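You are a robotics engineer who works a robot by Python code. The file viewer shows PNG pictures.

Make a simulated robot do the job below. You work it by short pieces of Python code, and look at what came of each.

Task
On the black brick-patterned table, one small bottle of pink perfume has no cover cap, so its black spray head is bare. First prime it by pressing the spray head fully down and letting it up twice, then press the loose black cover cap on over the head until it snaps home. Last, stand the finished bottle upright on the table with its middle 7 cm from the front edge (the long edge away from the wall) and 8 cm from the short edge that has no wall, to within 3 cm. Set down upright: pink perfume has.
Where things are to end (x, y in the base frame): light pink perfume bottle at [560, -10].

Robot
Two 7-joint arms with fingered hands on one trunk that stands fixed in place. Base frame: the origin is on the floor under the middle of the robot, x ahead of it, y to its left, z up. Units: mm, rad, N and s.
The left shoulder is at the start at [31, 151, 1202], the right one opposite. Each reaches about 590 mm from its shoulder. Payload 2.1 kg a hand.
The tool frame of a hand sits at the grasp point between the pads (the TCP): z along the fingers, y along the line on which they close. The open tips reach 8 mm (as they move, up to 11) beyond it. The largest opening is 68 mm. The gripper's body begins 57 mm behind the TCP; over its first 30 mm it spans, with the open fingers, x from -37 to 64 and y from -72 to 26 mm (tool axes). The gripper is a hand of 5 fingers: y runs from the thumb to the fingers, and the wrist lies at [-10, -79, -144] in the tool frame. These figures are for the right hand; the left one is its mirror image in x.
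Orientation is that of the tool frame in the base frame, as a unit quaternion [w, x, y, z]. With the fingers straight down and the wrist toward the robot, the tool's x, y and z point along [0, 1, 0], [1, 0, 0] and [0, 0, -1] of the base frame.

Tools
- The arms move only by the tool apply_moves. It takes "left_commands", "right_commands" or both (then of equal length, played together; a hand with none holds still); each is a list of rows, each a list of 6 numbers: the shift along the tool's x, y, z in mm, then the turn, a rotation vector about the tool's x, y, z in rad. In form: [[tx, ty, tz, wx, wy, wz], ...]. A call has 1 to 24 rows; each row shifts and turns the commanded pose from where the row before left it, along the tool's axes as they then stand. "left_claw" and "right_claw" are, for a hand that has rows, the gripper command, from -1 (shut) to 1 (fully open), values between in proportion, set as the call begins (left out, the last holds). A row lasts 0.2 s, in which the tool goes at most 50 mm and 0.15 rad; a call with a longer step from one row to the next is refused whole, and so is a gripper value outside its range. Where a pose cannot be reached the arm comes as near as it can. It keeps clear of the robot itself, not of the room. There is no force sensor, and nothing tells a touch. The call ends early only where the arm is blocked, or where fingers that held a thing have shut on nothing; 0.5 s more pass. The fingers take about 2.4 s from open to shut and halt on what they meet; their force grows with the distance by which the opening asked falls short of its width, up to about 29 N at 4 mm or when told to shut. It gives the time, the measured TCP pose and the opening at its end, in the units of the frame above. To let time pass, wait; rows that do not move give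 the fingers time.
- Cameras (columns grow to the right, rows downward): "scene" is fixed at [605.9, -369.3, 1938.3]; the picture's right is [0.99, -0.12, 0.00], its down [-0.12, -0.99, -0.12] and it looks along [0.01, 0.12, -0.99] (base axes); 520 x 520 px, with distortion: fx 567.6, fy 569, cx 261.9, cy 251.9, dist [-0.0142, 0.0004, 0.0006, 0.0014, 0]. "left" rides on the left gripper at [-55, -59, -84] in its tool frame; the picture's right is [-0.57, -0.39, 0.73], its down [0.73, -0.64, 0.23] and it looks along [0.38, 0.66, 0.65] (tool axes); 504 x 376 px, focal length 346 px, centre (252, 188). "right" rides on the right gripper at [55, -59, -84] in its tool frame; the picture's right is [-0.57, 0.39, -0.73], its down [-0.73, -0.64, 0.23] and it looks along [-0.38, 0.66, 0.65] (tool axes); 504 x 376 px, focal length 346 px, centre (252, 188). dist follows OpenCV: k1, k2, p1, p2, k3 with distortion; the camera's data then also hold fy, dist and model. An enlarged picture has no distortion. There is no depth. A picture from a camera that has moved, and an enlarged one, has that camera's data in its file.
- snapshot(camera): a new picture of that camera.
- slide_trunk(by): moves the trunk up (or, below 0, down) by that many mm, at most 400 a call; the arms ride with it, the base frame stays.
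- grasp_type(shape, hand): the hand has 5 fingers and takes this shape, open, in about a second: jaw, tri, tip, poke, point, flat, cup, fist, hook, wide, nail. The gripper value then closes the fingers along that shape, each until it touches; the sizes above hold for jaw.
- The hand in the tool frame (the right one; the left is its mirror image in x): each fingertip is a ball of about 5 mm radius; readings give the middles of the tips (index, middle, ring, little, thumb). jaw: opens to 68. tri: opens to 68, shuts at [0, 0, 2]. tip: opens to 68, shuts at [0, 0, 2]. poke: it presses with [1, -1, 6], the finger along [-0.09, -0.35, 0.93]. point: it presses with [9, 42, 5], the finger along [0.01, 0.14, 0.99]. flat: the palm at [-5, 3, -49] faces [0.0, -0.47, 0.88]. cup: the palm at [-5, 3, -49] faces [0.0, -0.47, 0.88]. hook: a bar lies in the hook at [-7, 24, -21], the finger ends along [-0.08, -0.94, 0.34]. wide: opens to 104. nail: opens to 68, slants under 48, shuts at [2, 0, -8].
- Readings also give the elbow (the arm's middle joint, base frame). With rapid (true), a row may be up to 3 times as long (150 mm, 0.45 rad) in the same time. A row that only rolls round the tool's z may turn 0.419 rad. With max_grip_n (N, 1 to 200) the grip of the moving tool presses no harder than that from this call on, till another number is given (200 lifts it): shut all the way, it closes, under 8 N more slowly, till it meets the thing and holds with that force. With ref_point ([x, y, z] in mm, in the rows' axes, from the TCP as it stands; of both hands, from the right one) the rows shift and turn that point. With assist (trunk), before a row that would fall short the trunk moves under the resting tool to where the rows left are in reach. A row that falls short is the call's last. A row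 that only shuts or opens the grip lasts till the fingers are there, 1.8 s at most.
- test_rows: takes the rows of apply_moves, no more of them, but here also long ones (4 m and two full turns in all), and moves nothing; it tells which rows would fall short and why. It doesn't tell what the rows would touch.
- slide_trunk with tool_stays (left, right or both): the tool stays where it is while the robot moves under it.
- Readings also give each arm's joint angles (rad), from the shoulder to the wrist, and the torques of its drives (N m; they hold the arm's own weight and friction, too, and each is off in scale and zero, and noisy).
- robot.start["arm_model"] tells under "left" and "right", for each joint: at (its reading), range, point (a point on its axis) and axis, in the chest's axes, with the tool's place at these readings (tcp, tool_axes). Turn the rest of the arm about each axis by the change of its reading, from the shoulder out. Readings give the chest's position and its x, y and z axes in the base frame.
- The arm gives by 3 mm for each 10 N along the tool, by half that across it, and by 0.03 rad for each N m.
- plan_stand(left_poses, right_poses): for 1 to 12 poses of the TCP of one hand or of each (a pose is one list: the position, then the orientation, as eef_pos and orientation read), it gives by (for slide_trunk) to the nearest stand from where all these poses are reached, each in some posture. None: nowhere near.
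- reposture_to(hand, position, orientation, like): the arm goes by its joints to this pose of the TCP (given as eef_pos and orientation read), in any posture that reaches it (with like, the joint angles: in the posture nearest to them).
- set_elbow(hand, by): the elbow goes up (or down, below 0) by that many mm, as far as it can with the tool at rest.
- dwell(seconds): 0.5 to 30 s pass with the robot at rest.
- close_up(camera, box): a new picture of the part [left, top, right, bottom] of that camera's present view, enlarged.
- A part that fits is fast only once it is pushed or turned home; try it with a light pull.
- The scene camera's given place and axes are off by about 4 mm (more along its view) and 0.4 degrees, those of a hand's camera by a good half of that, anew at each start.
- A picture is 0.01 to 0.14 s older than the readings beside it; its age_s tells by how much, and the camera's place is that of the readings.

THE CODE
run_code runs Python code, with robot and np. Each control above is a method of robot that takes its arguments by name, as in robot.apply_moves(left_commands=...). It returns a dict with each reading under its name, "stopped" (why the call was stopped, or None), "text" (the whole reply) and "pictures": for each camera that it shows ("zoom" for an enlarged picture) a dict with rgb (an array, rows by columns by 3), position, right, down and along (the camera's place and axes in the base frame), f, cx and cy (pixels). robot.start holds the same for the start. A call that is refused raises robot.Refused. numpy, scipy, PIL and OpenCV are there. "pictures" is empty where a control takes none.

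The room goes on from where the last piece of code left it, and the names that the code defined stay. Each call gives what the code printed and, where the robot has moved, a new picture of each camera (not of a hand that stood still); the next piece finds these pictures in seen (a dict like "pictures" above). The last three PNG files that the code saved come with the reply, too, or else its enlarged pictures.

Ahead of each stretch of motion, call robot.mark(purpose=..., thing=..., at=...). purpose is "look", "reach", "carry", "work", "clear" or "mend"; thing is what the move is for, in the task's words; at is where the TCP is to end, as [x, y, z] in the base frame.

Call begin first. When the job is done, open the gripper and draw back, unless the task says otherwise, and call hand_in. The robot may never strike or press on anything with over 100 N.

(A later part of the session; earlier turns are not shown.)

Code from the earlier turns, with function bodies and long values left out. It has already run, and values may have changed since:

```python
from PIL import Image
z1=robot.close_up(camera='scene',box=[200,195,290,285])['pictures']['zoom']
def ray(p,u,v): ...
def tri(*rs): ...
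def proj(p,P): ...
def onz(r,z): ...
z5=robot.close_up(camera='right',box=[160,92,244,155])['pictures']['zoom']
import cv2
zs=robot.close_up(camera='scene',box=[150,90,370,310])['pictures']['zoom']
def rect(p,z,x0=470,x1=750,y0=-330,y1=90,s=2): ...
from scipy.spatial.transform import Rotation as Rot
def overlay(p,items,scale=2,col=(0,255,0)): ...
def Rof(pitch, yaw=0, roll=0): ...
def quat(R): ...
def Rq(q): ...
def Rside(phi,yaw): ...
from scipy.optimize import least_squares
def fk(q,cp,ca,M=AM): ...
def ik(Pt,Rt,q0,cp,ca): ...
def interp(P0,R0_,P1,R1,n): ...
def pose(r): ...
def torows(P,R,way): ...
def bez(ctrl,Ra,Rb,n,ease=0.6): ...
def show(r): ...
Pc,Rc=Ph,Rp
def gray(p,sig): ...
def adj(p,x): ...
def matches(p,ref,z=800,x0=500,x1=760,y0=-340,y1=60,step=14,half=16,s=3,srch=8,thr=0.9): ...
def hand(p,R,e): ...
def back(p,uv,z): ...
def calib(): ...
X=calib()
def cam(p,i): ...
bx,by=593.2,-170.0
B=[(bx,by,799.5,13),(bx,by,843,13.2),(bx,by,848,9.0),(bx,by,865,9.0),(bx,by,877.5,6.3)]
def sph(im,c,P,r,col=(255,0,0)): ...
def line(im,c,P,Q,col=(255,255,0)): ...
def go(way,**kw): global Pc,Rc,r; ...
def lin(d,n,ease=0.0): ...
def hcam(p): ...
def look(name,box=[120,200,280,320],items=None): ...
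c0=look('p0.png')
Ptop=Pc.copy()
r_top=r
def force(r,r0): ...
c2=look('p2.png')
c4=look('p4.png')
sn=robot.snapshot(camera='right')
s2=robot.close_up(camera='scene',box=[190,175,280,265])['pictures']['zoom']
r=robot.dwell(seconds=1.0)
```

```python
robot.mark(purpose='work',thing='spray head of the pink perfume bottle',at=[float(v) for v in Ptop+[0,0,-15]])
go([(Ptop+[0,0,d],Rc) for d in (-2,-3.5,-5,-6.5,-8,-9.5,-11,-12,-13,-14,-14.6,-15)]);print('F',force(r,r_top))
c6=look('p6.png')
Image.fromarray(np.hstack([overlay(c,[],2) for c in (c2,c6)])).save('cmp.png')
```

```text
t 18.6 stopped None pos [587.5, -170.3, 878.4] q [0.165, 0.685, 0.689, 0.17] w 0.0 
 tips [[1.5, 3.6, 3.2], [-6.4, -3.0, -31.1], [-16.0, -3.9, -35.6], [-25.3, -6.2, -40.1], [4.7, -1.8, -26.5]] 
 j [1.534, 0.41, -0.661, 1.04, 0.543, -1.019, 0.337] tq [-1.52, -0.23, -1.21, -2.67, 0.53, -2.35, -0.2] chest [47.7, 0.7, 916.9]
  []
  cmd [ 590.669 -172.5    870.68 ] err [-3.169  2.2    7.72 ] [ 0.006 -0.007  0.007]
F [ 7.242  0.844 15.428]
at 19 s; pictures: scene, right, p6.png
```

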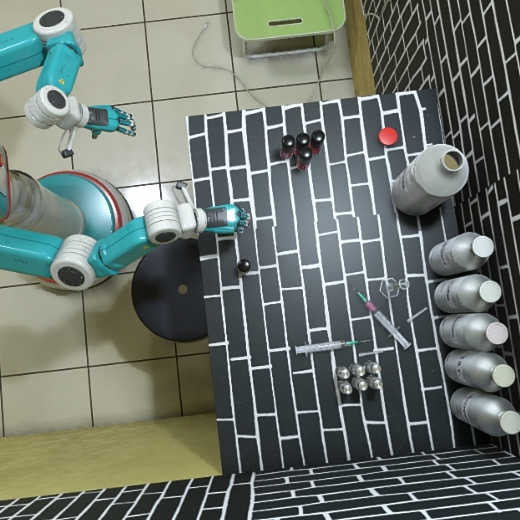

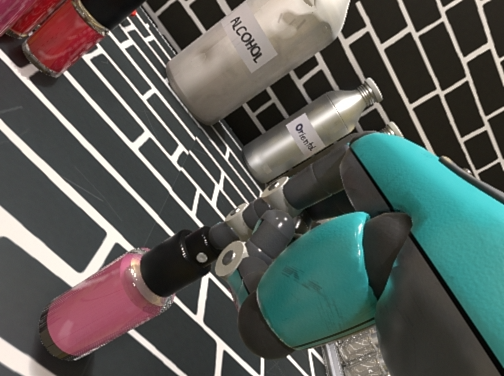

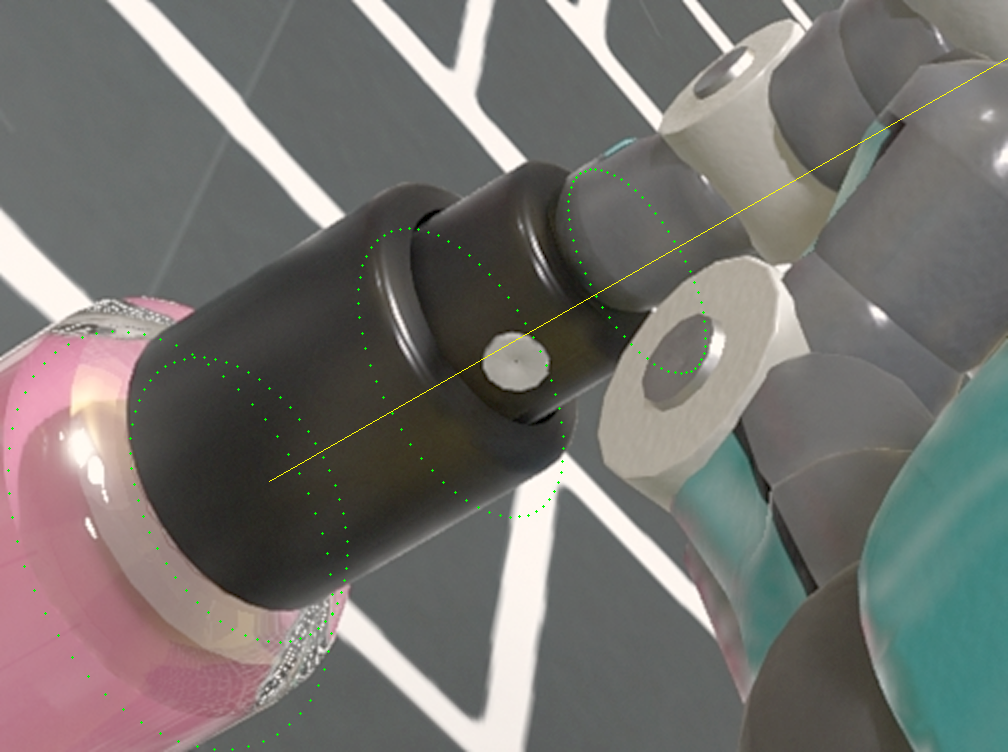

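```python
robot.mark(purpose='work',thing='spray head of the pink perfume bottle',at=[float(v) for v in Ptop+[0,0,8]])
go([(Ptop+[0,0,d],Rc) for d in (-14.2,-13.4,-12.6,-11.8,-11,-10,-9,-8,-7,-6,-5,-4,-3,-2,-1,0,1.5,4,8)]);print('F',force(r,r_top))
c7=look('p7.png',box=[0,180,262,376])
# cap position in the calibrated frame
capP=onz(ray(adj(z1,X[:6]),254.5,407),832);print(capP, tri(ray(adj(z1,X[:6]),254.5,407),ray(cam(z5,0),(1590-1008)/2,346/2)))
Rg=Rside(33,25);fw=np.array([np.cos(np.radians(25)),np.sin(np.radians(25)),0])
Pg=np.array([capP[0],capP[1],826.5])-3*fw
Ppre=Pg-45*Rg[:,2]+[0,0,6]
way=bez([Pc,Pc+[-25,-15,25],Ppre+[-5,10,35],Ppre],Rc,Rg,12)
print(np.array([w[0] for w in way]),np.abs(np.array(torows(Pc,Rc,way))).max(0))
print(robot.test_rows(right_commands=torows(Pc,Rc,way+[(Pg,Rg)]))['text'])
```

```text
t 22.9 stopped None pos [590.5, -173.4, 894.9] q [0.16, 0.686, 0.69, 0.165] w 0.0 
 tips [[1.9, -2.1, 1.2], [-6.4, -3.0, -31.1], [-16.0, -3.9, -35.6], [-25.3, -6.2, -40.1], [4.7, -1.8, -26.5]] 
 j [1.599, 0.391, -0.656, 0.991, 0.562, -1.058, 0.304] tq [5.95, 0.94, 1.45, 1.38, 0.01, 0.22, 0.04] chest [50.0, 0.3, 916.4]
  []
  cmd [ 590.669 -172.5    893.68 ] err [-0.169 -0.9    1.22 ] [0.006 0.007 0.007]
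F [ 2.259  0.134 -0.448]
[ 583.27  -260.196  832.   ] (array([ 583.345, -260.231,  833.689]), [np.float64(0.13560897339296799), np.float64(0.135608973392977)])
[[ 587.29  -174.916  896.754]
 [ 582.4   -179.719  900.159]
 [ 576.422 -187.548  902.707]
 [ 569.862 -198.502  903.455]
 [ 563.285 -211.992  901.861]
 [ 557.257 -226.832  897.844]
 [ 552.273 -241.497  891.742]
 [ 548.664 -254.493  884.212]
 [ 546.534 -264.708  876.099]
 [ 545.726 -271.675  868.307]
 [ 545.846 -275.644  861.693]
 [ 546.346 -277.413  857.009]] [16.365  4.402  5.584  0.018  0.065  0.129]
every row is in reach
right fingertips at the last pose, as now bent (base frame): [[581.0, -258.0, 828.0], [553.0, -270.0, 839.0], [543.0, -274.0, 832.0], [535.0, -275.0, 828.0], [561.0, -267.0, 845.0]]
at 23 s; pictures: scene, right, p7.png
```

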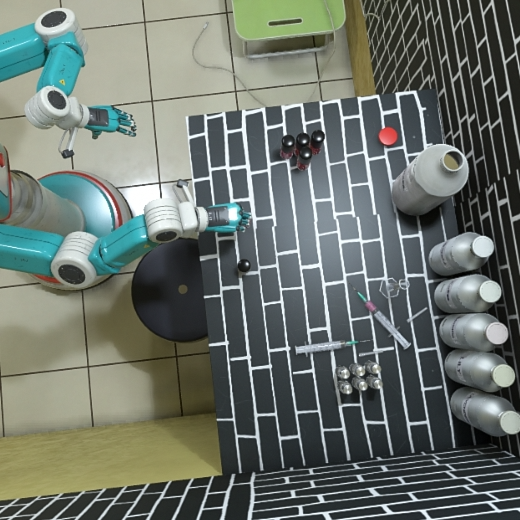

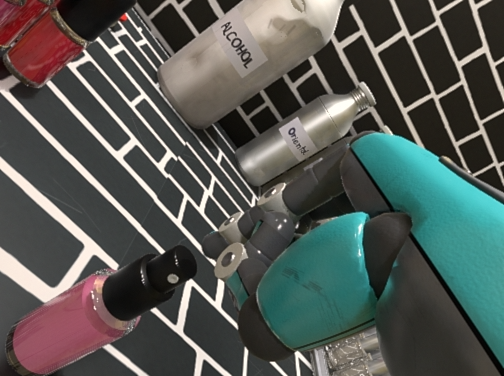

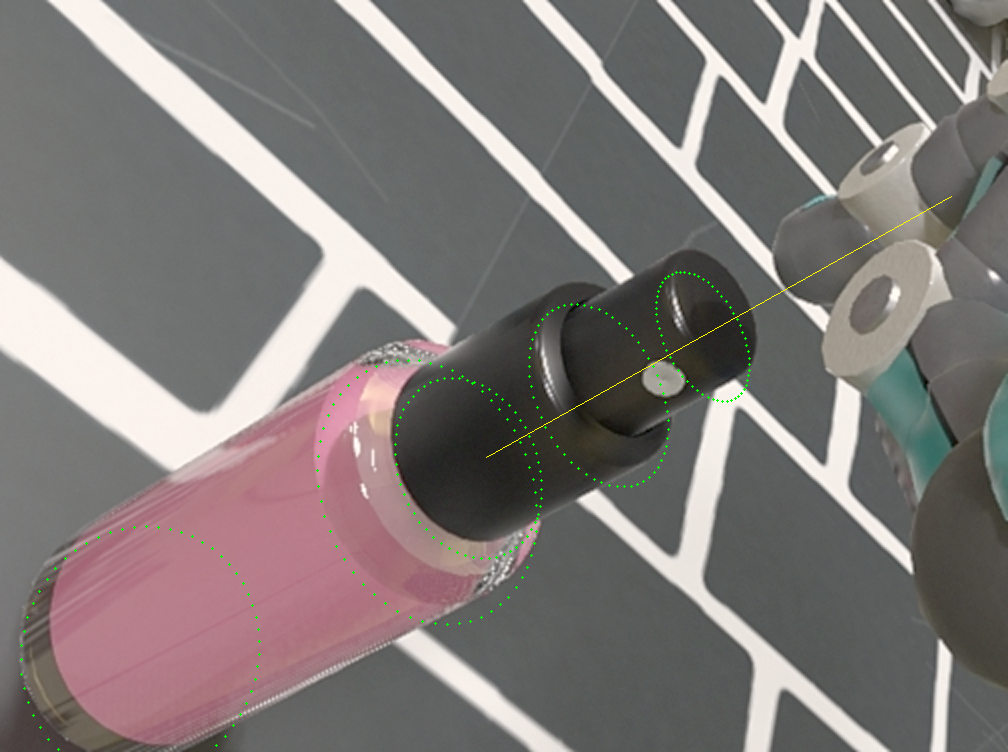

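```python
robot.mark(purpose='reach',thing='loose black cover cap',at=[float(v) for v in Pg])
go(way)
r=robot.grasp_type(shape='tri',hand='right');show(r)
hv2=robot.snapshot(camera='right')['pictures']['right'];r_pre=r
s3=robot.close_up(camera='scene',box=[200,195,290,285])['pictures']['zoom']
C=[(capP[0],capP[1],799.5,13),(capP[0],capP[1],833,13)]
Image.fromarray(overlay(hcam(hv2),C+B)).save('g0.png');Image.fromarray(overlay(adj(s3,X[:6]),C+B)).save('s3.png')
```

```text
t 26.3 stopped None pos [546.5, -276.6, 857.6] q [-0.107, 0.858, 0.192, 0.464] w 0.0 
 tips [[1.9, -2.1, 1.2], [-6.4, -3.0, -31.1], [-16.0, -3.9, -35.6], [-25.3, -6.2, -40.1], [4.7, -1.8, -26.5]] 
 j [1.089, 0.543, -0.157, 1.461, 0.25, -1.215, 1.517] tq [5.04, 1.86, 1.08, 1.44, -0.11, 0.34, 0.01] chest [49.6, -1.4, 916.9]
  []
  cmd [ 546.346 -277.413  857.009] err [0.154 0.813 0.591] [0.004 0.004 0.007]
t 27.2 stopped None pos [546.5, -276.5, 857.6] q [-0.107, 0.858, 0.192, 0.464] w 63.9 
 tips [[6.0, 36.9, 2.3], [-5.8, 35.2, 3.0], [-16.0, -3.9, -35.6], [-23.8, -5.9, -40.0], [0.1, -37.2, 2.8]] 
 j [1.089, 0.543, -0.159, 1.461, 0.25, -1.215, 1.517] tq [4.74, 2.6, 1.16, 1.6, -0.11, 0.3, 0.02] chest [49.6, -1.4, 916.9]
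  []
at 27 s; pictures: scene, right, g0.png, s3.png
```

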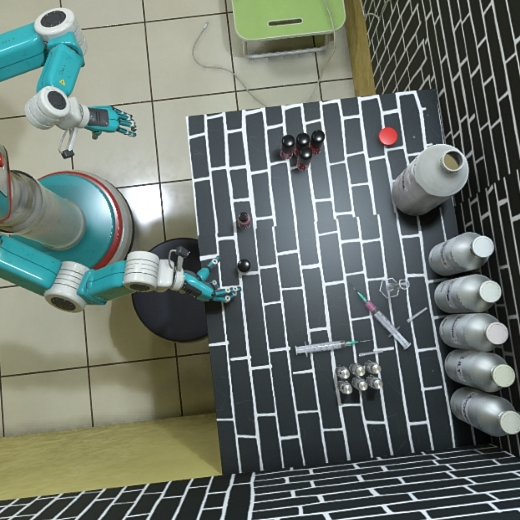

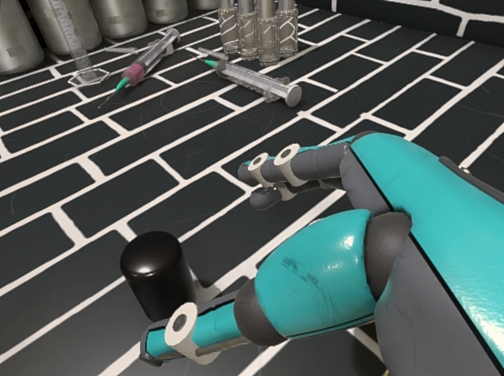

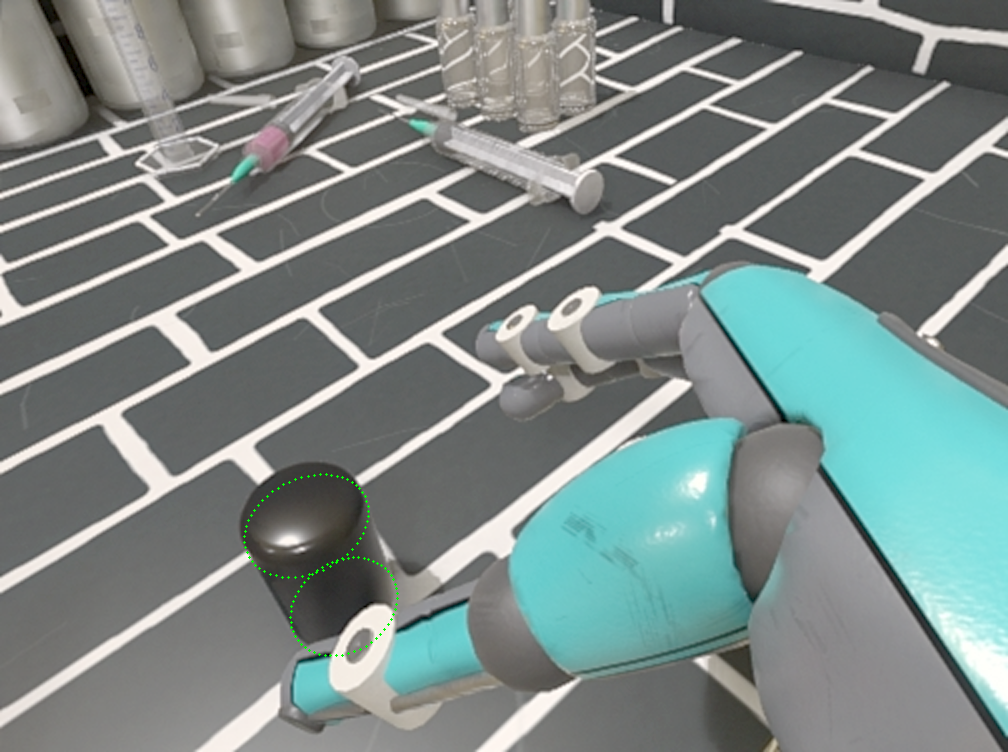

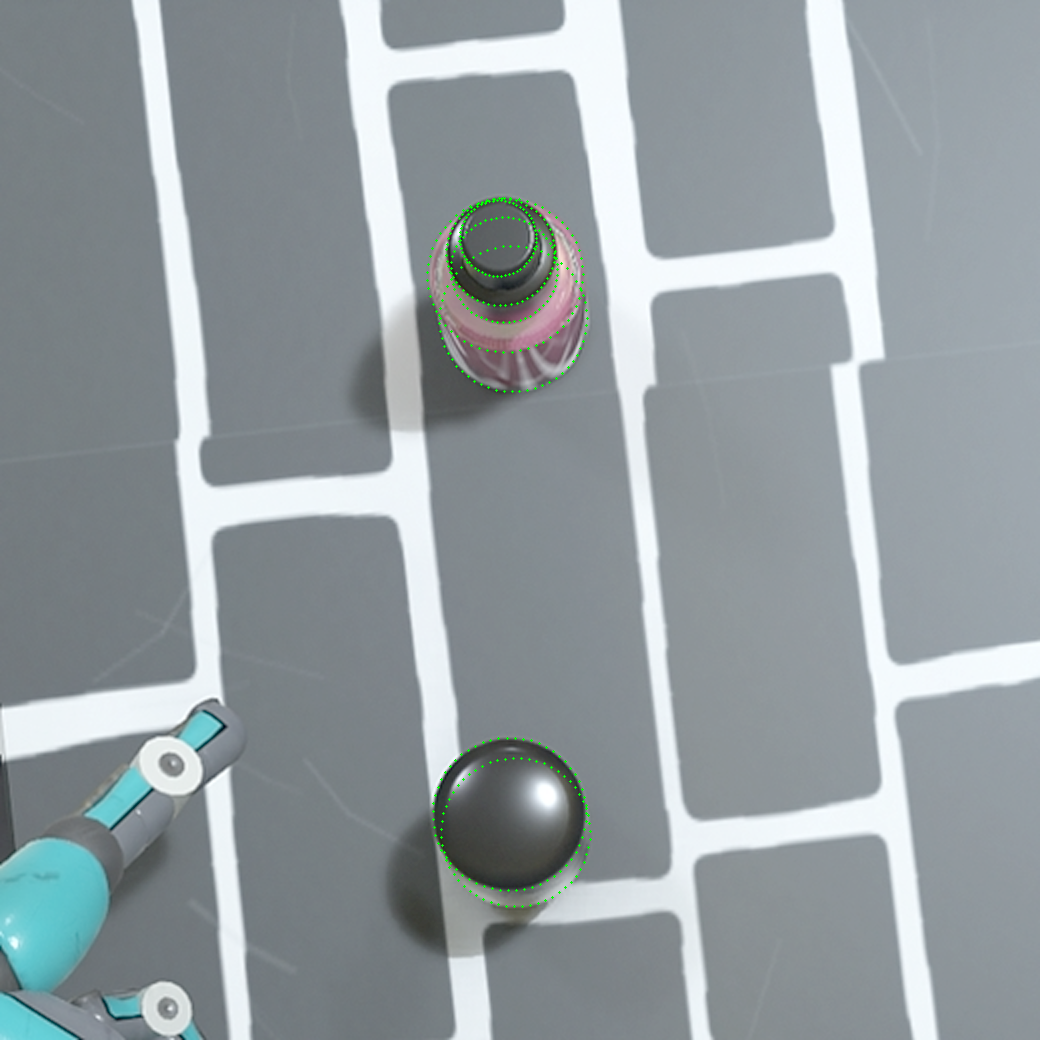

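```python
Pg=np.array([capP[0],capP[1],825.0])-3*fw-np.array([0,0.6,0])
robot.mark(purpose='reach',thing='loose black cover cap',at=[float(v) for v in Pg])
go(bez([Pc,Pg],Rc,Rg,6),right_claw=0.15)
def tipsb(r):
    P,R=pose(r);return P+np.array(r['right_fingertips'])@R.T
print(tipsb(r)); print('f',(tipsb(r)-capP)@fw,'lat',(tipsb(r)-capP)@np.array([-fw[1],fw[0],0]))
def both(name,items,sbox,hbox=[130,160,350,325]):
    s=adj(robot.close_up(camera='scene',box=sbox)['pictures']['zoom'],X[:6]);h=hcam(robot.close_up(camera='right',box=hbox)['pictures']['zoom'])
    for c,n in ((s,'s'),(h,'h')):
        im=overlay(c,items)
        for k in (0,1,4): sph(im,c,tipsb(r)[k],5)
        Image.fromarray(im).save(name+n+'.png')
    return s,h
sg,hg=both('g1',C,[195,225,282,312]);r_g0=r
hv3=robot.snapshot(camera='right')['pictures']['right']
```

```text
t 29.0 stopped None pos [580.1, -259.4, 825.6] q [-0.107, 0.858, 0.192, 0.464] w 38.8 
 tips [[5.7, 24.1, 3.0], [-6.3, 24.3, 2.0], [-16.4, -4.5, -36.9], [-23.8, -5.9, -40.0], [0.2, -24.3, 1.9]] 
 j [1.145, 0.433, -0.218, 1.21, 0.152, -1.025, 1.536] tq [5.22, 2.33, 1.24, 1.48, -0.01, 0.4, 0.01] chest [49.7, -1.2, 916.9]
  []
  cmd [ 580.551 -262.064  825.   ] err [-0.451  2.664  0.6  ] [0.004 0.004 0.007]
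[[ 595.526 -278.773  828.604]
 [ 588.91  -282.078  819.099]
 [ 542.172 -272.464  832.052]
 [ 535.563 -274.024  827.556]
 [ 571.213 -236.715  824.861]]
f [  3.257  -4.136 -42.432 -49.081  -1.004] lat [-22.017 -22.216   6.25    7.629  26.376]
at 29 s; pictures: scene, right, g1s.png, g1h.png
```

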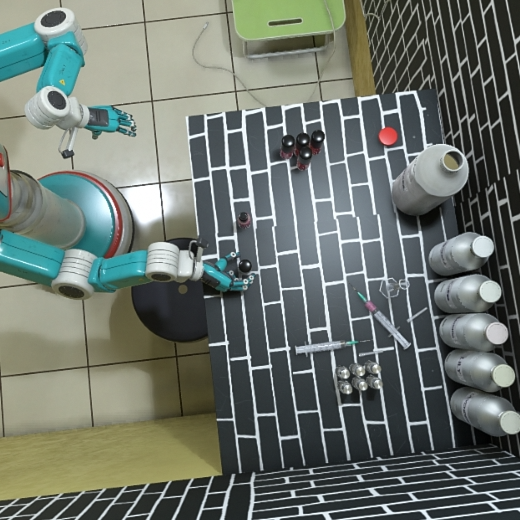

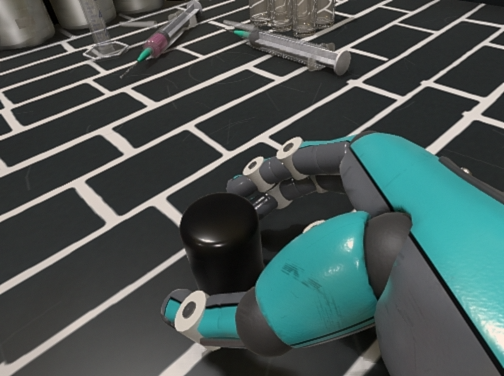

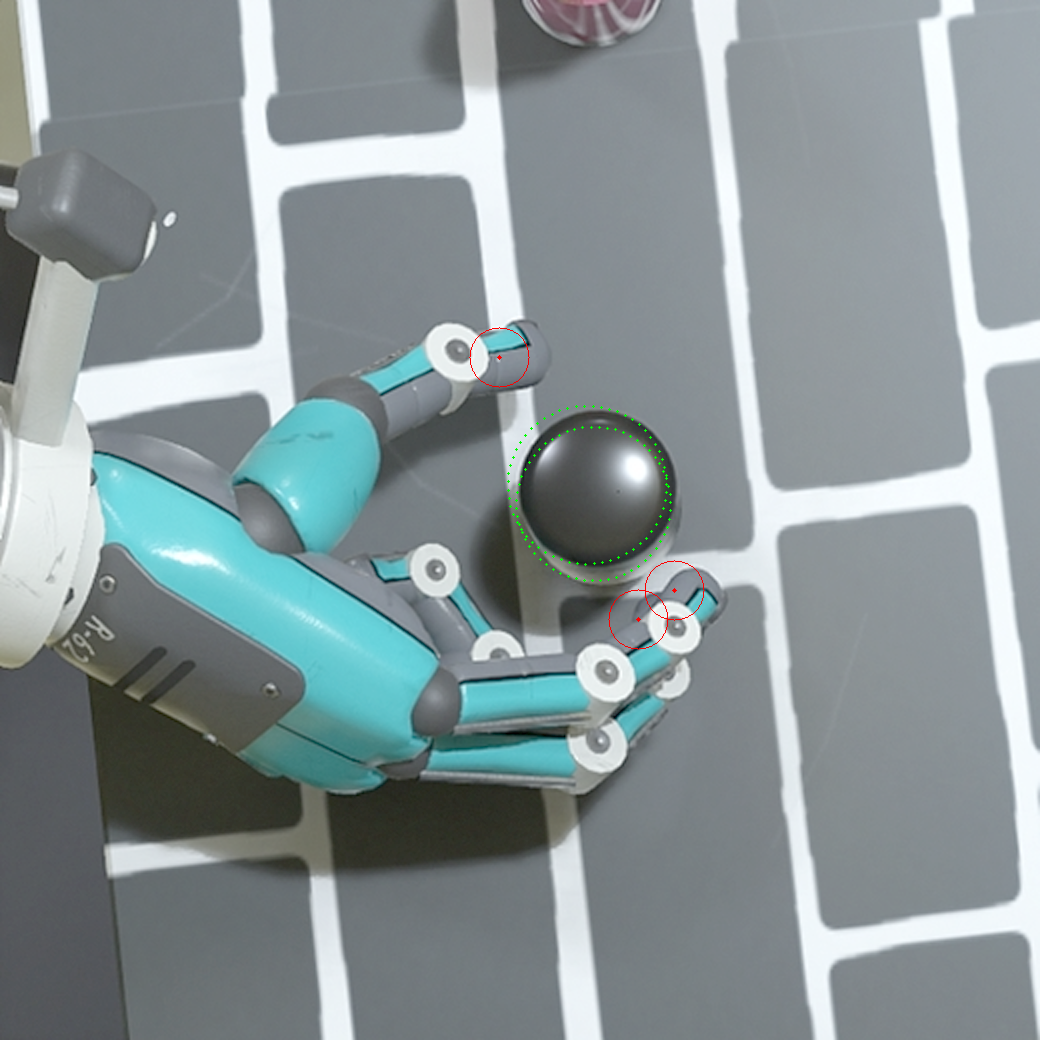

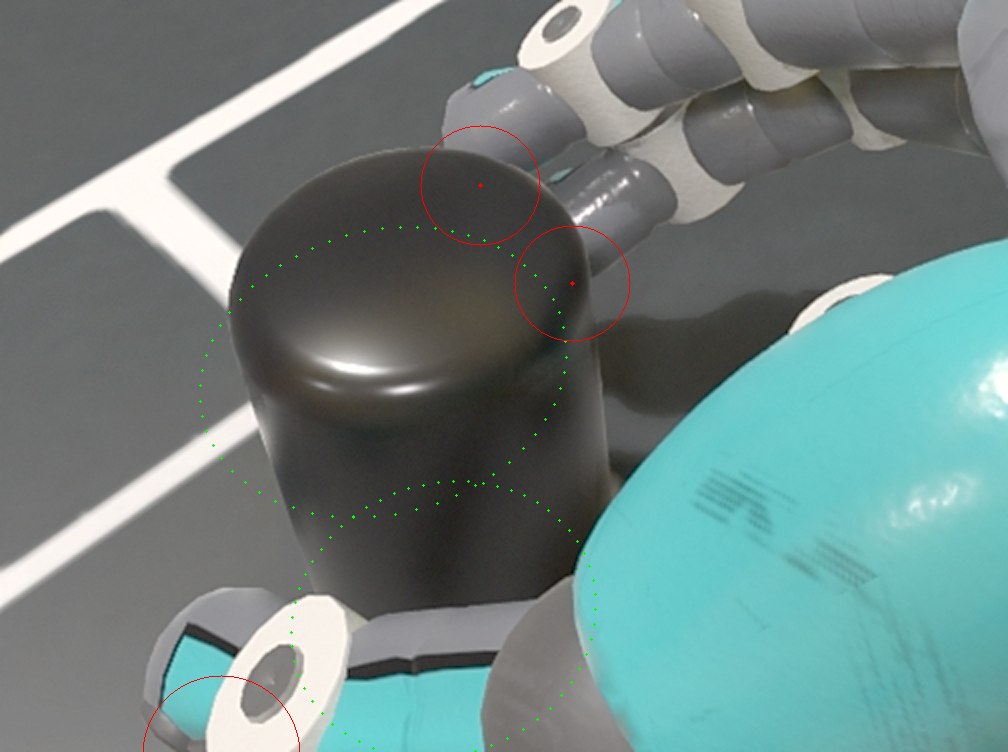

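```python
for p in (z1,s3,zs,sg,hg,hv3): print({k:v for k,v in p.items() if k!='rgb'})
Image.fromarray(np.hstack([(255*(rect(p,799,540,630,-310,-220,5)/255.)**.6).astype(np.uint8) for p in (adj(s3,X[:6]),sg,hcam(hv3),hand(hv2,pose(r_pre)[1],X[6:12]))])).save('rect.png')
P,R=pose(r);print(R.T@(hv3['position']-P));P,R=pose(r_pre);print(R.T@(hv2['position']-P))
```

```text
{'position': array([ 605.9, -369.3, 1938.3]), 'right': array([ 0.993, -0.118,  0.   ]), 'down': array([-0.117, -0.986, -0.117]), 'along': array([ 0.014,  0.117, -0.993]), 'f': 3277.0, 'cx': 357.6, 'cy': 328.4, 'age_s': 0.106}
{'position': array([ 605.9, -369.3, 1938.3]), 'right': array([ 0.993, -0.118,  0.   ]), 'down': array([-0.117, -0.986, -0.117]), 'along': array([ 0.014,  0.117, -0.993]), 'f': 3277.0, 'cx': 357.6, 'cy': 328.4, 'age_s': 0.092}
{'position': array([ 605.9, -369.3, 1938.3]), 'right': array([ 0.993, -0.118,  0.   ]), 'down': array([-0.117, -0.986, -0.117]), 'along': array([ 0.014,  0.117, -0.993]), 'f': 1338.8, 'cx': 264.8, 'cy': 382.5, 'age_s': 0.106}
{'position': array([ 606.409, -368.279, 1937.948]), 'right': array([ 0.993, -0.118, -0.001]), 'down': array([-0.117, -0.986, -0.118]), 'along': array([ 0.013,  0.117, -0.993]), 'f': 3390.3, 'cx': 400.0, 'cy': 161.0, 'age_s': 0.093}
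{'position': array([ 517.368, -227.106,  919.423]), 'right': array([-0.664, -0.744, -0.077]), 'down': array([-0.467,  0.493, -0.734]), 'along': array([ 0.584, -0.452, -0.674]), 'f': 787.9, 'cx': 279.3, 'cy': 63.8, 'age_s': 0.084}
{'position': array([ 519.7, -227.3,  918.4]), 'right': array([-0.665, -0.743, -0.079]), 'down': array([-0.464,  0.493, -0.736]), 'along': array([ 0.586, -0.453, -0.672]), 'f': 345.8, 'cx': 252.0, 'cy': 188.0, 'age_s': 0.084}
[ 55.178 -55.406 -84.711]
[ 55.921 -58.625 -82.443]
at 29 s; pictures: rect.png
```

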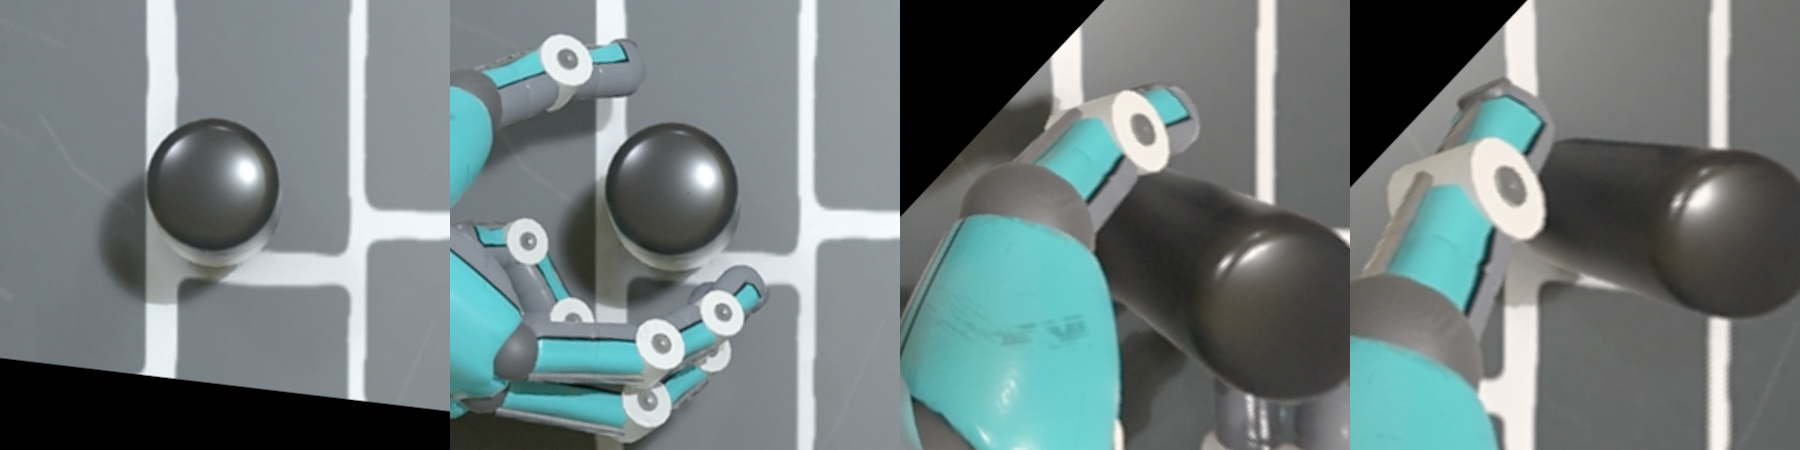

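```python
lat=np.array([-fw[1],fw[0],0])
robot.mark(purpose='reach',thing='loose black cover cap',at=[float(v) for v in Pc-1.3*lat])
Pn=Pc-1.3*lat
go([(Pn,Rc),(Pn,Rc)],right_claw=-1,max_grip_n=22)
capP=onz(ray(sg,598/2,487/2),833);print(capP)
C=[(capP[0],capP[1],799.5,13),(capP[0],capP[1],833,13)]
sg2,hg2=both('g2',C,[195,225,282,312])
```

```text
t 29.9 stopped None pos [580.8, -262.1, 825.5] q [-0.107, 0.858, 0.192, 0.464] w 21.3 
 tips [[6.5, 15.1, 3.3], [-6.1, 15.1, 2.9], [-16.4, -4.5, -36.9], [-23.8, -5.9, -40.0], [-0.5, -17.9, 1.3]] 
 j [1.15, 0.435, -0.216, 1.197, 0.157, -1.018, 1.531] tq [5.15, 1.86, 0.82, 1.73, -0.08, 0.31, 0.03] chest [49.7, -1.3, 916.9]
  []
  cmd [ 581.1   -263.242  825.   ] err [-0.3    1.142  0.5  ] [0.004 0.004 0.007]
[ 585.087 -260.898  833.   ]
at 30 s; pictures: scene, right, g2s.png, g2h.png
```

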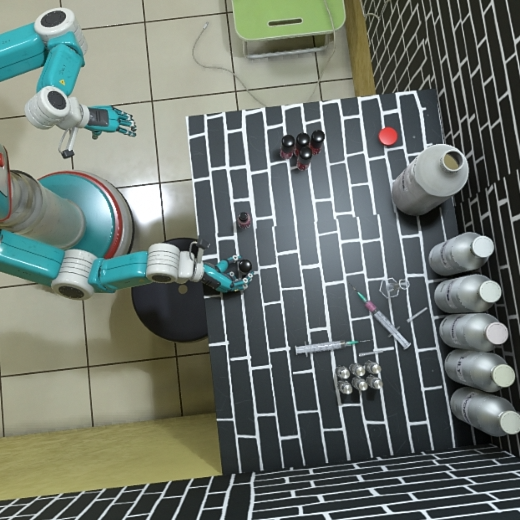

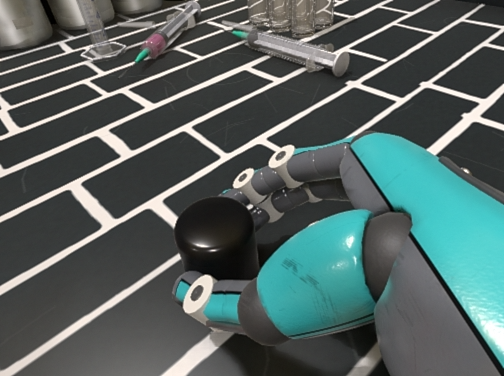

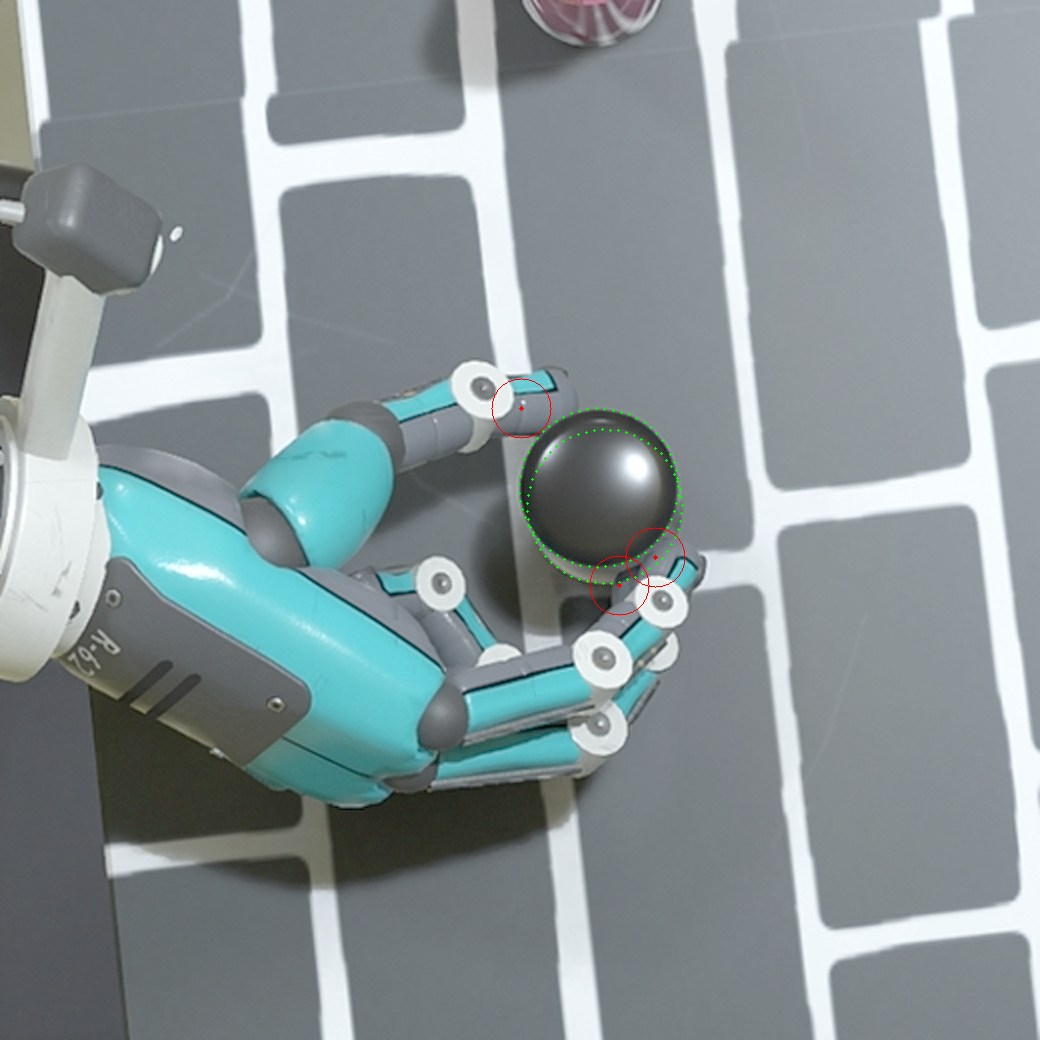

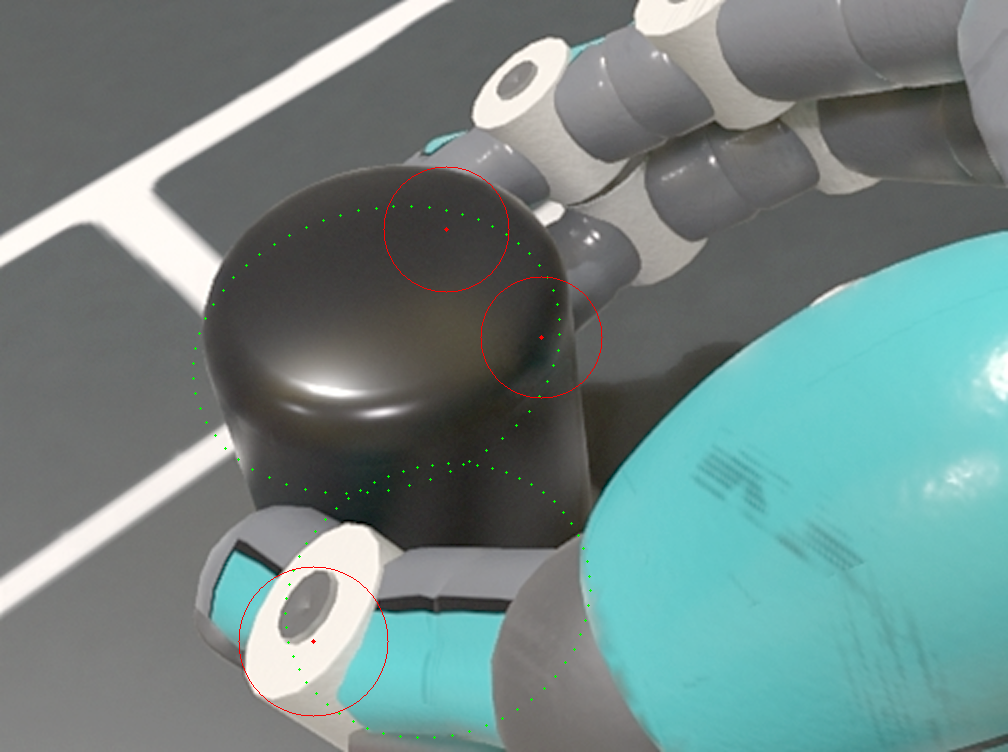

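```python
Pgrip=Pc.copy()
P1=Pgrip+[bx-capP[0]+0.2,by-capP[1],86]
way=bez([Pc,Pc+[0,0,75],P1+[-4,-60,18],P1],Rc,Rc,11)
print(np.array([w[0]-P1 for w in way]))
robot.mark(purpose='carry',thing='loose black cover cap',at=[float(v) for v in P1])
go(way);r_ab=r
C=[(bx,by,885.5,13),(bx,by,919,13)]
sa,ha=both('a1',C+B,[195,170,282,257],[130,160,418,376])
```

```text
[[ -8.281 -90.663 -75.024]
 [ -8.12  -89.453 -60.03 ]
 [ -7.743 -86.486 -43.415]
 [ -7.1   -81.123 -27.382]
 [ -6.193 -73.023 -13.697]
 [ -5.078 -62.249  -3.524]
 [ -3.849 -49.311   2.662]
 [ -2.62  -35.162   5.077]
 [ -1.506 -21.135   4.549]
 [ -0.606  -8.839   2.361]
 [  0.      0.      0.   ]]
t 33.3 stopped None pos [588.6, -170.8, 912.3] q [-0.107, 0.858, 0.192, 0.464] w 14.4 
 tips [[8.0, 9.8, 1.0], [-5.5, 15.4, 3.5], [-16.3, -3.0, -42.9], [-24.0, -4.5, -47.1], [-8.9, -14.9, 1.4]] 
 j [1.426, 0.208, -0.325, 1.182, -0.014, -1.309, 1.632] tq [5.41, 0.89, 0.94, 1.28, -0.12, 0.17, 0.01] chest [49.3, 0.0, 918.4]
  []
  cmd [ 589.413 -172.344  911.   ] err [-0.813  1.544  1.3  ] [0.004 0.004 0.007]
at 34 s; pictures: scene, right, a1s.png, a1h.png
```

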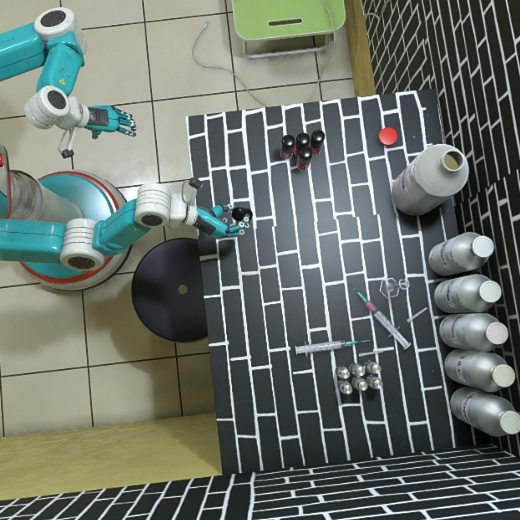

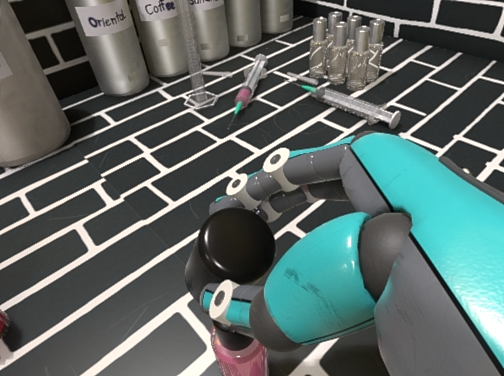

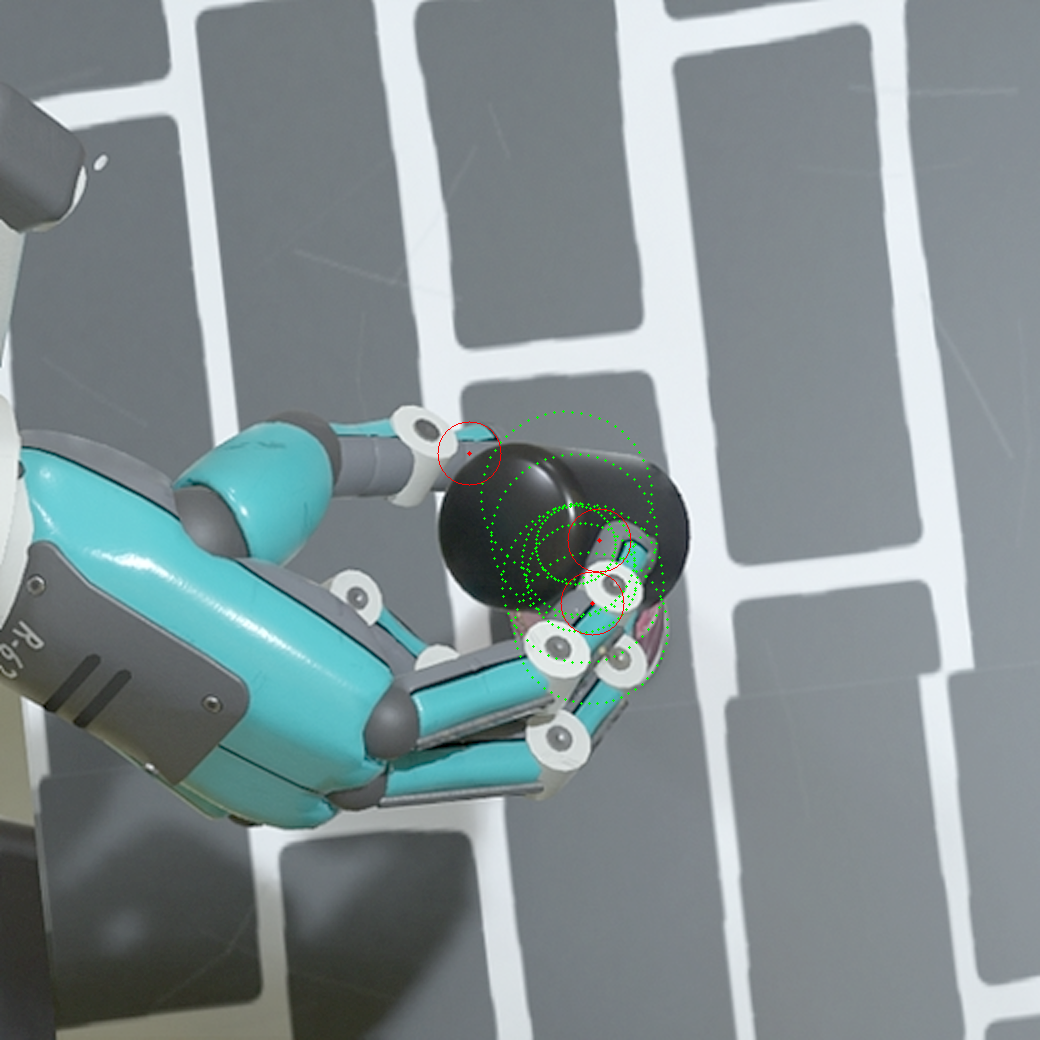

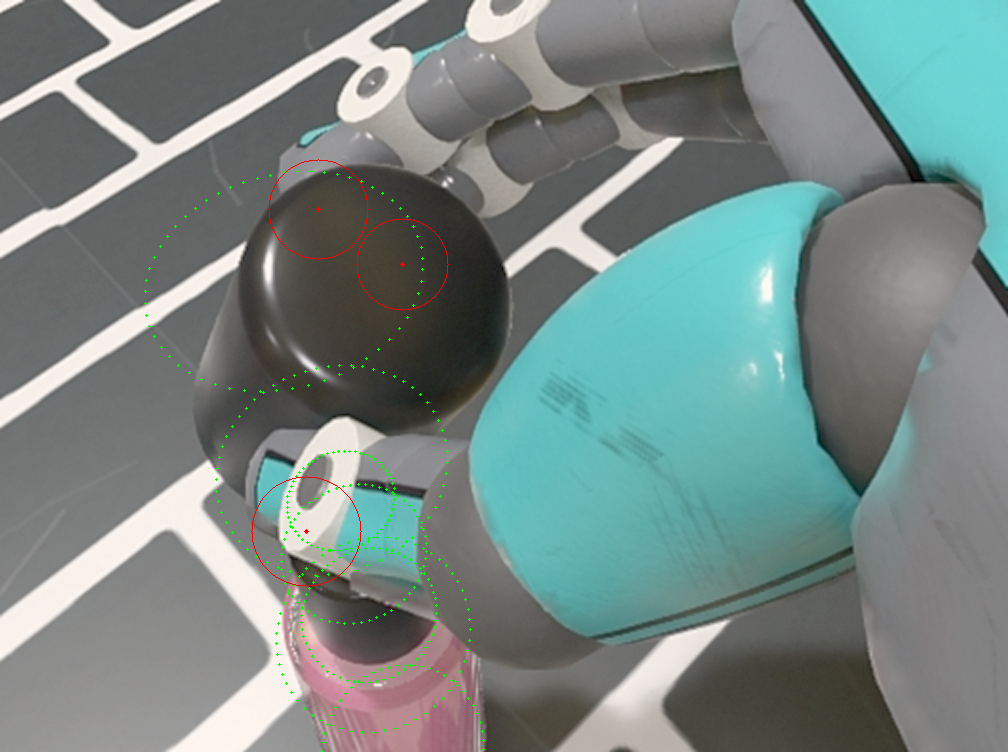

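```python
from scipy.spatial import ConvexHull
prof=[(0,13),(32,13),(33.5,12.6),(34.8,11.5),(35.6,9.5),(36.2,5),(36.4,0.1)]
def cappts(c,a,n=72):
    a=a/np.linalg.norm(a);u=np.cross(a,[0,1,0]);u/=np.linalg.norm(u);v=np.cross(a,u);t=np.linspace(0,2*np.pi,n,endpoint=False)
    return np.vstack([c+a*h+rr*(np.outer(np.cos(t),u)+np.outer(np.sin(t),v)) for h,rr in prof])
def sd(cam_,P,pts):
    H=ConvexHull((proj(cam_,P)+.5)*2-.5);return (np.array(pts)@H.equations[:,:2].T+H.equations[:,2]).max(1)
def fitcap(obs,x0):
    def f(x):
        P=cappts(x[:3],np.array([x[3],x[4],1.]))
        return np.concatenate([sd(c,P,p)/(2*c['f']/((x[:3]-c['position'])@c['along'])) for c,p in obs])
    s=least_squares(f,x0,diff_step=1e-4,x_scale=[1,1,1,.03,.03]);a=np.array([s.x[3],s.x[4],1.]);a/=np.linalg.norm(a)
    print('res',s.fun.round(2));return s.x[:3],a
def drawcap(c,cc,a):
    im=overlay(c,[]);uv=(proj(c,cappts(cc,a))+.5)*2-.5;H=ConvexHull(uv)
    cv2.polylines(im,[uv[H.vertices].round().astype(np.int32)],True,(0,255,0),1);return im
ps=[(440,525),(455,475),(480,453),(520,444),(580,450),(630,457),(670,480),(690,530),(678,578),(455,575),(500,606)]
ph=[(370,165),(300,185),(255,235),(228,305),(205,360),(195,410),(205,455),(440,180),(490,230),(511,300),(500,350)]
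cc,ca=fitcap([(sa,ps),(ha,ph)],np.array([605,-172,890,-.6,.1]))
print(cc,ca,np.degrees(np.arccos(ca[2])),'tool',Rc.T@(cc-Pc),Rc.T@ca)
sb,hb=both('a2',[],[195,170,282,257],[130,160,418,376])
Image.fromarray(drawcap(sb,cc,ca)).save('a2s.png');Image.fromarray(drawcap(hb,cc,ca)).save('a2h.png')
```

```text
res [-0.12  0.3   0.26 -0.04  0.25  0.28  0.52  0.51 -0.   -0.58 -0.98  0.16
 -0.21 -0.82 -0.96 -0.72 -0.17  0.38  0.79  0.49  0.07 -0.57]
[ 599.347 -172.341  890.008] [-0.448 -0.058  0.892] 26.860061383770336 tool [-12.702   4.196  18.985] [ 0.514 -0.136 -0.847]
at 34 s; pictures: a2s.png, a2h.png
```

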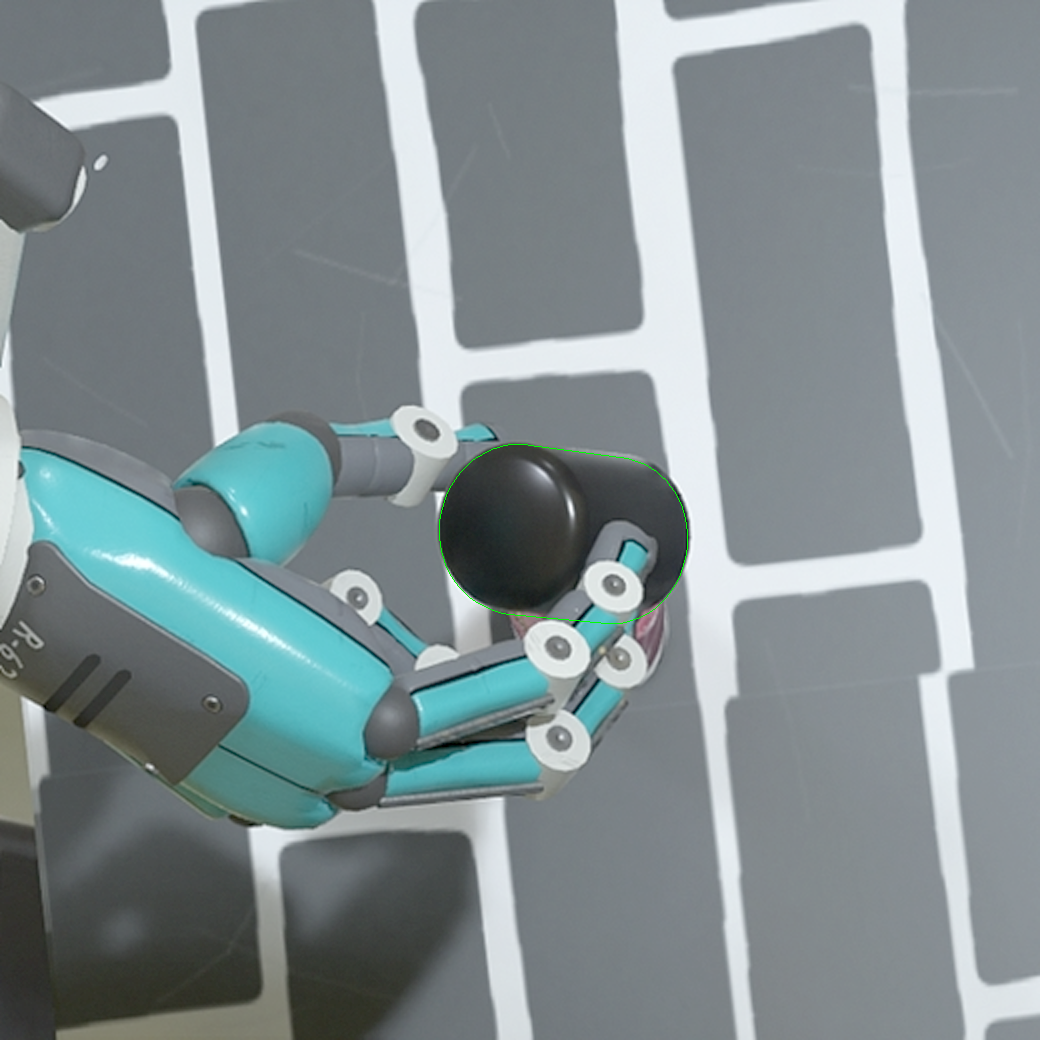

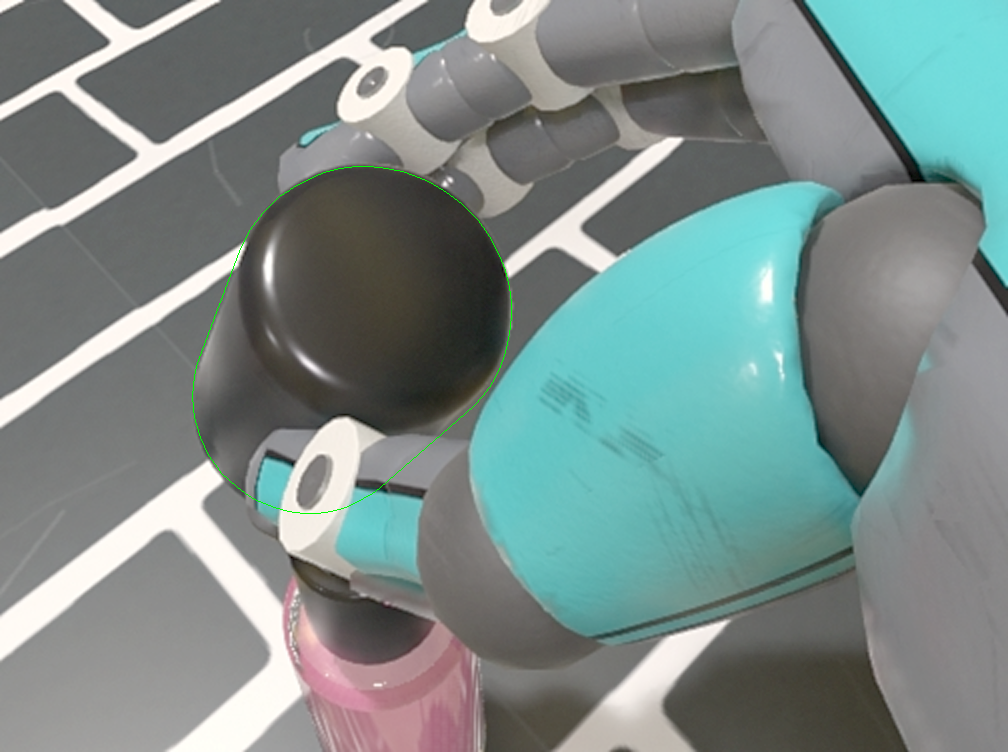

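```python
zs2=robot.close_up(camera='scene',box=[190,170,410,390])['pictures']['zoom']
hv4=robot.snapshot(camera='right')['pictures']['right']
ZT=799.0
def register(hvw,R,ref=None,verbose=True):
    c=hand(hvw,R,X[6:12]);ref=adj(zs2 if ref is None else ref,X[:6]);n=np.zeros(6)
    for it in range(2):
        m=matches(adj(c,n),ref,z=ZT,x0=500,x1=860,y0=-500,y1=-90,half=13,step=10,thr=0.88)
        W=back(ref,m[:,1],ZT)
        def f(x): return np.r_[(proj(adj(c,x),W)-m[:,0]).ravel()/0.4,x[:3]/2,x[3:]/5]
        s=least_squares(f,n,loss='soft_l1');n=s.x
    if verbose: print('reg',len(m),n,np.sqrt(np.mean(s.fun**2)))
    c=adj(c,n);return {k:c[k] for k in ('position','right','down','along')}
e2=register(hv2,pose(r_pre)[1]);e3=register(hv3,pose(r_g0)[1]);e4=register(hv4,pose(r)[1])
for e,Pcmd in ((e2,Ppre),(e3,Pg),(e4,Pc)): print(Rg.T@(e['position']-Pcmd))
cst=np.array([capP[0]-.1,capP[1],ZT]);up=np.array([0,0,1.])
Image.fromarray(np.hstack([drawcap({**hg,**e3},cst,up),drawcap(cam(z5,0),np.array([583.3,-260.2,ZT]),up)])).save('m.png')
def level(cc,ca,target,frac=1,yaw=0):
    v=np.cross(ca,[0,0,1]);v=v/np.linalg.norm(v)*np.arccos(ca[2])*frac
    Q=Rot.from_euler('z',yaw,degrees=True).as_matrix()@Rot.from_rotvec(v).as_matrix()
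    return np.array(target)+Q@(Pc-cc),Q@Rc
for frac in (1,.8,.7,.6,.5):
    Pn,Rn=level(cc,ca,[bx,by,882],frac)
    print(frac,Pn+Rn@[-10,-79,-144],robot.test_rows(right_commands=torows(Pc,Rc,[(Pn,Rn)]))['text'].split('right fingertips')[0])
```

```text
reg 96 [-1.12   0.687 -1.918 -1.03  -0.387 -2.149] 0.30915355040938924
reg 98 [-0.585  3.838 -2.081 -1.113 -1.397 -3.512] 0.39682747129980916
reg 113 [-1.197  2.228 -1.374 -1.195  0.63  -2.698] 0.35281036680973615
[ 54.674 -60.878 -84.539]
[ 54.899 -62.11  -85.011]
[ 54.864 -61.142 -86.547]
1 [ 492.753 -144.278 1032.803] right hand would fall short: row 1 (row 1: the arm is stretched; short by 3.0 mm and 0.122 rad; no clear posture reaches the last pose from here; it does with the tool turned by [0.209, -0.471, -0.07] rad about the base axes; with assist the robot looks for a place from which the rows are in reach)

0.8 [ 479.172 -146.049 1023.127] every row is in reach

0.7 [ 472.734 -146.889 1017.818] every row is in reach

0.6 [ 466.549 -147.695 1012.211] every row is in reach

0.5 [ 460.632 -148.467 1006.318] every row is in reach
at 34 s; pictures: scene
```

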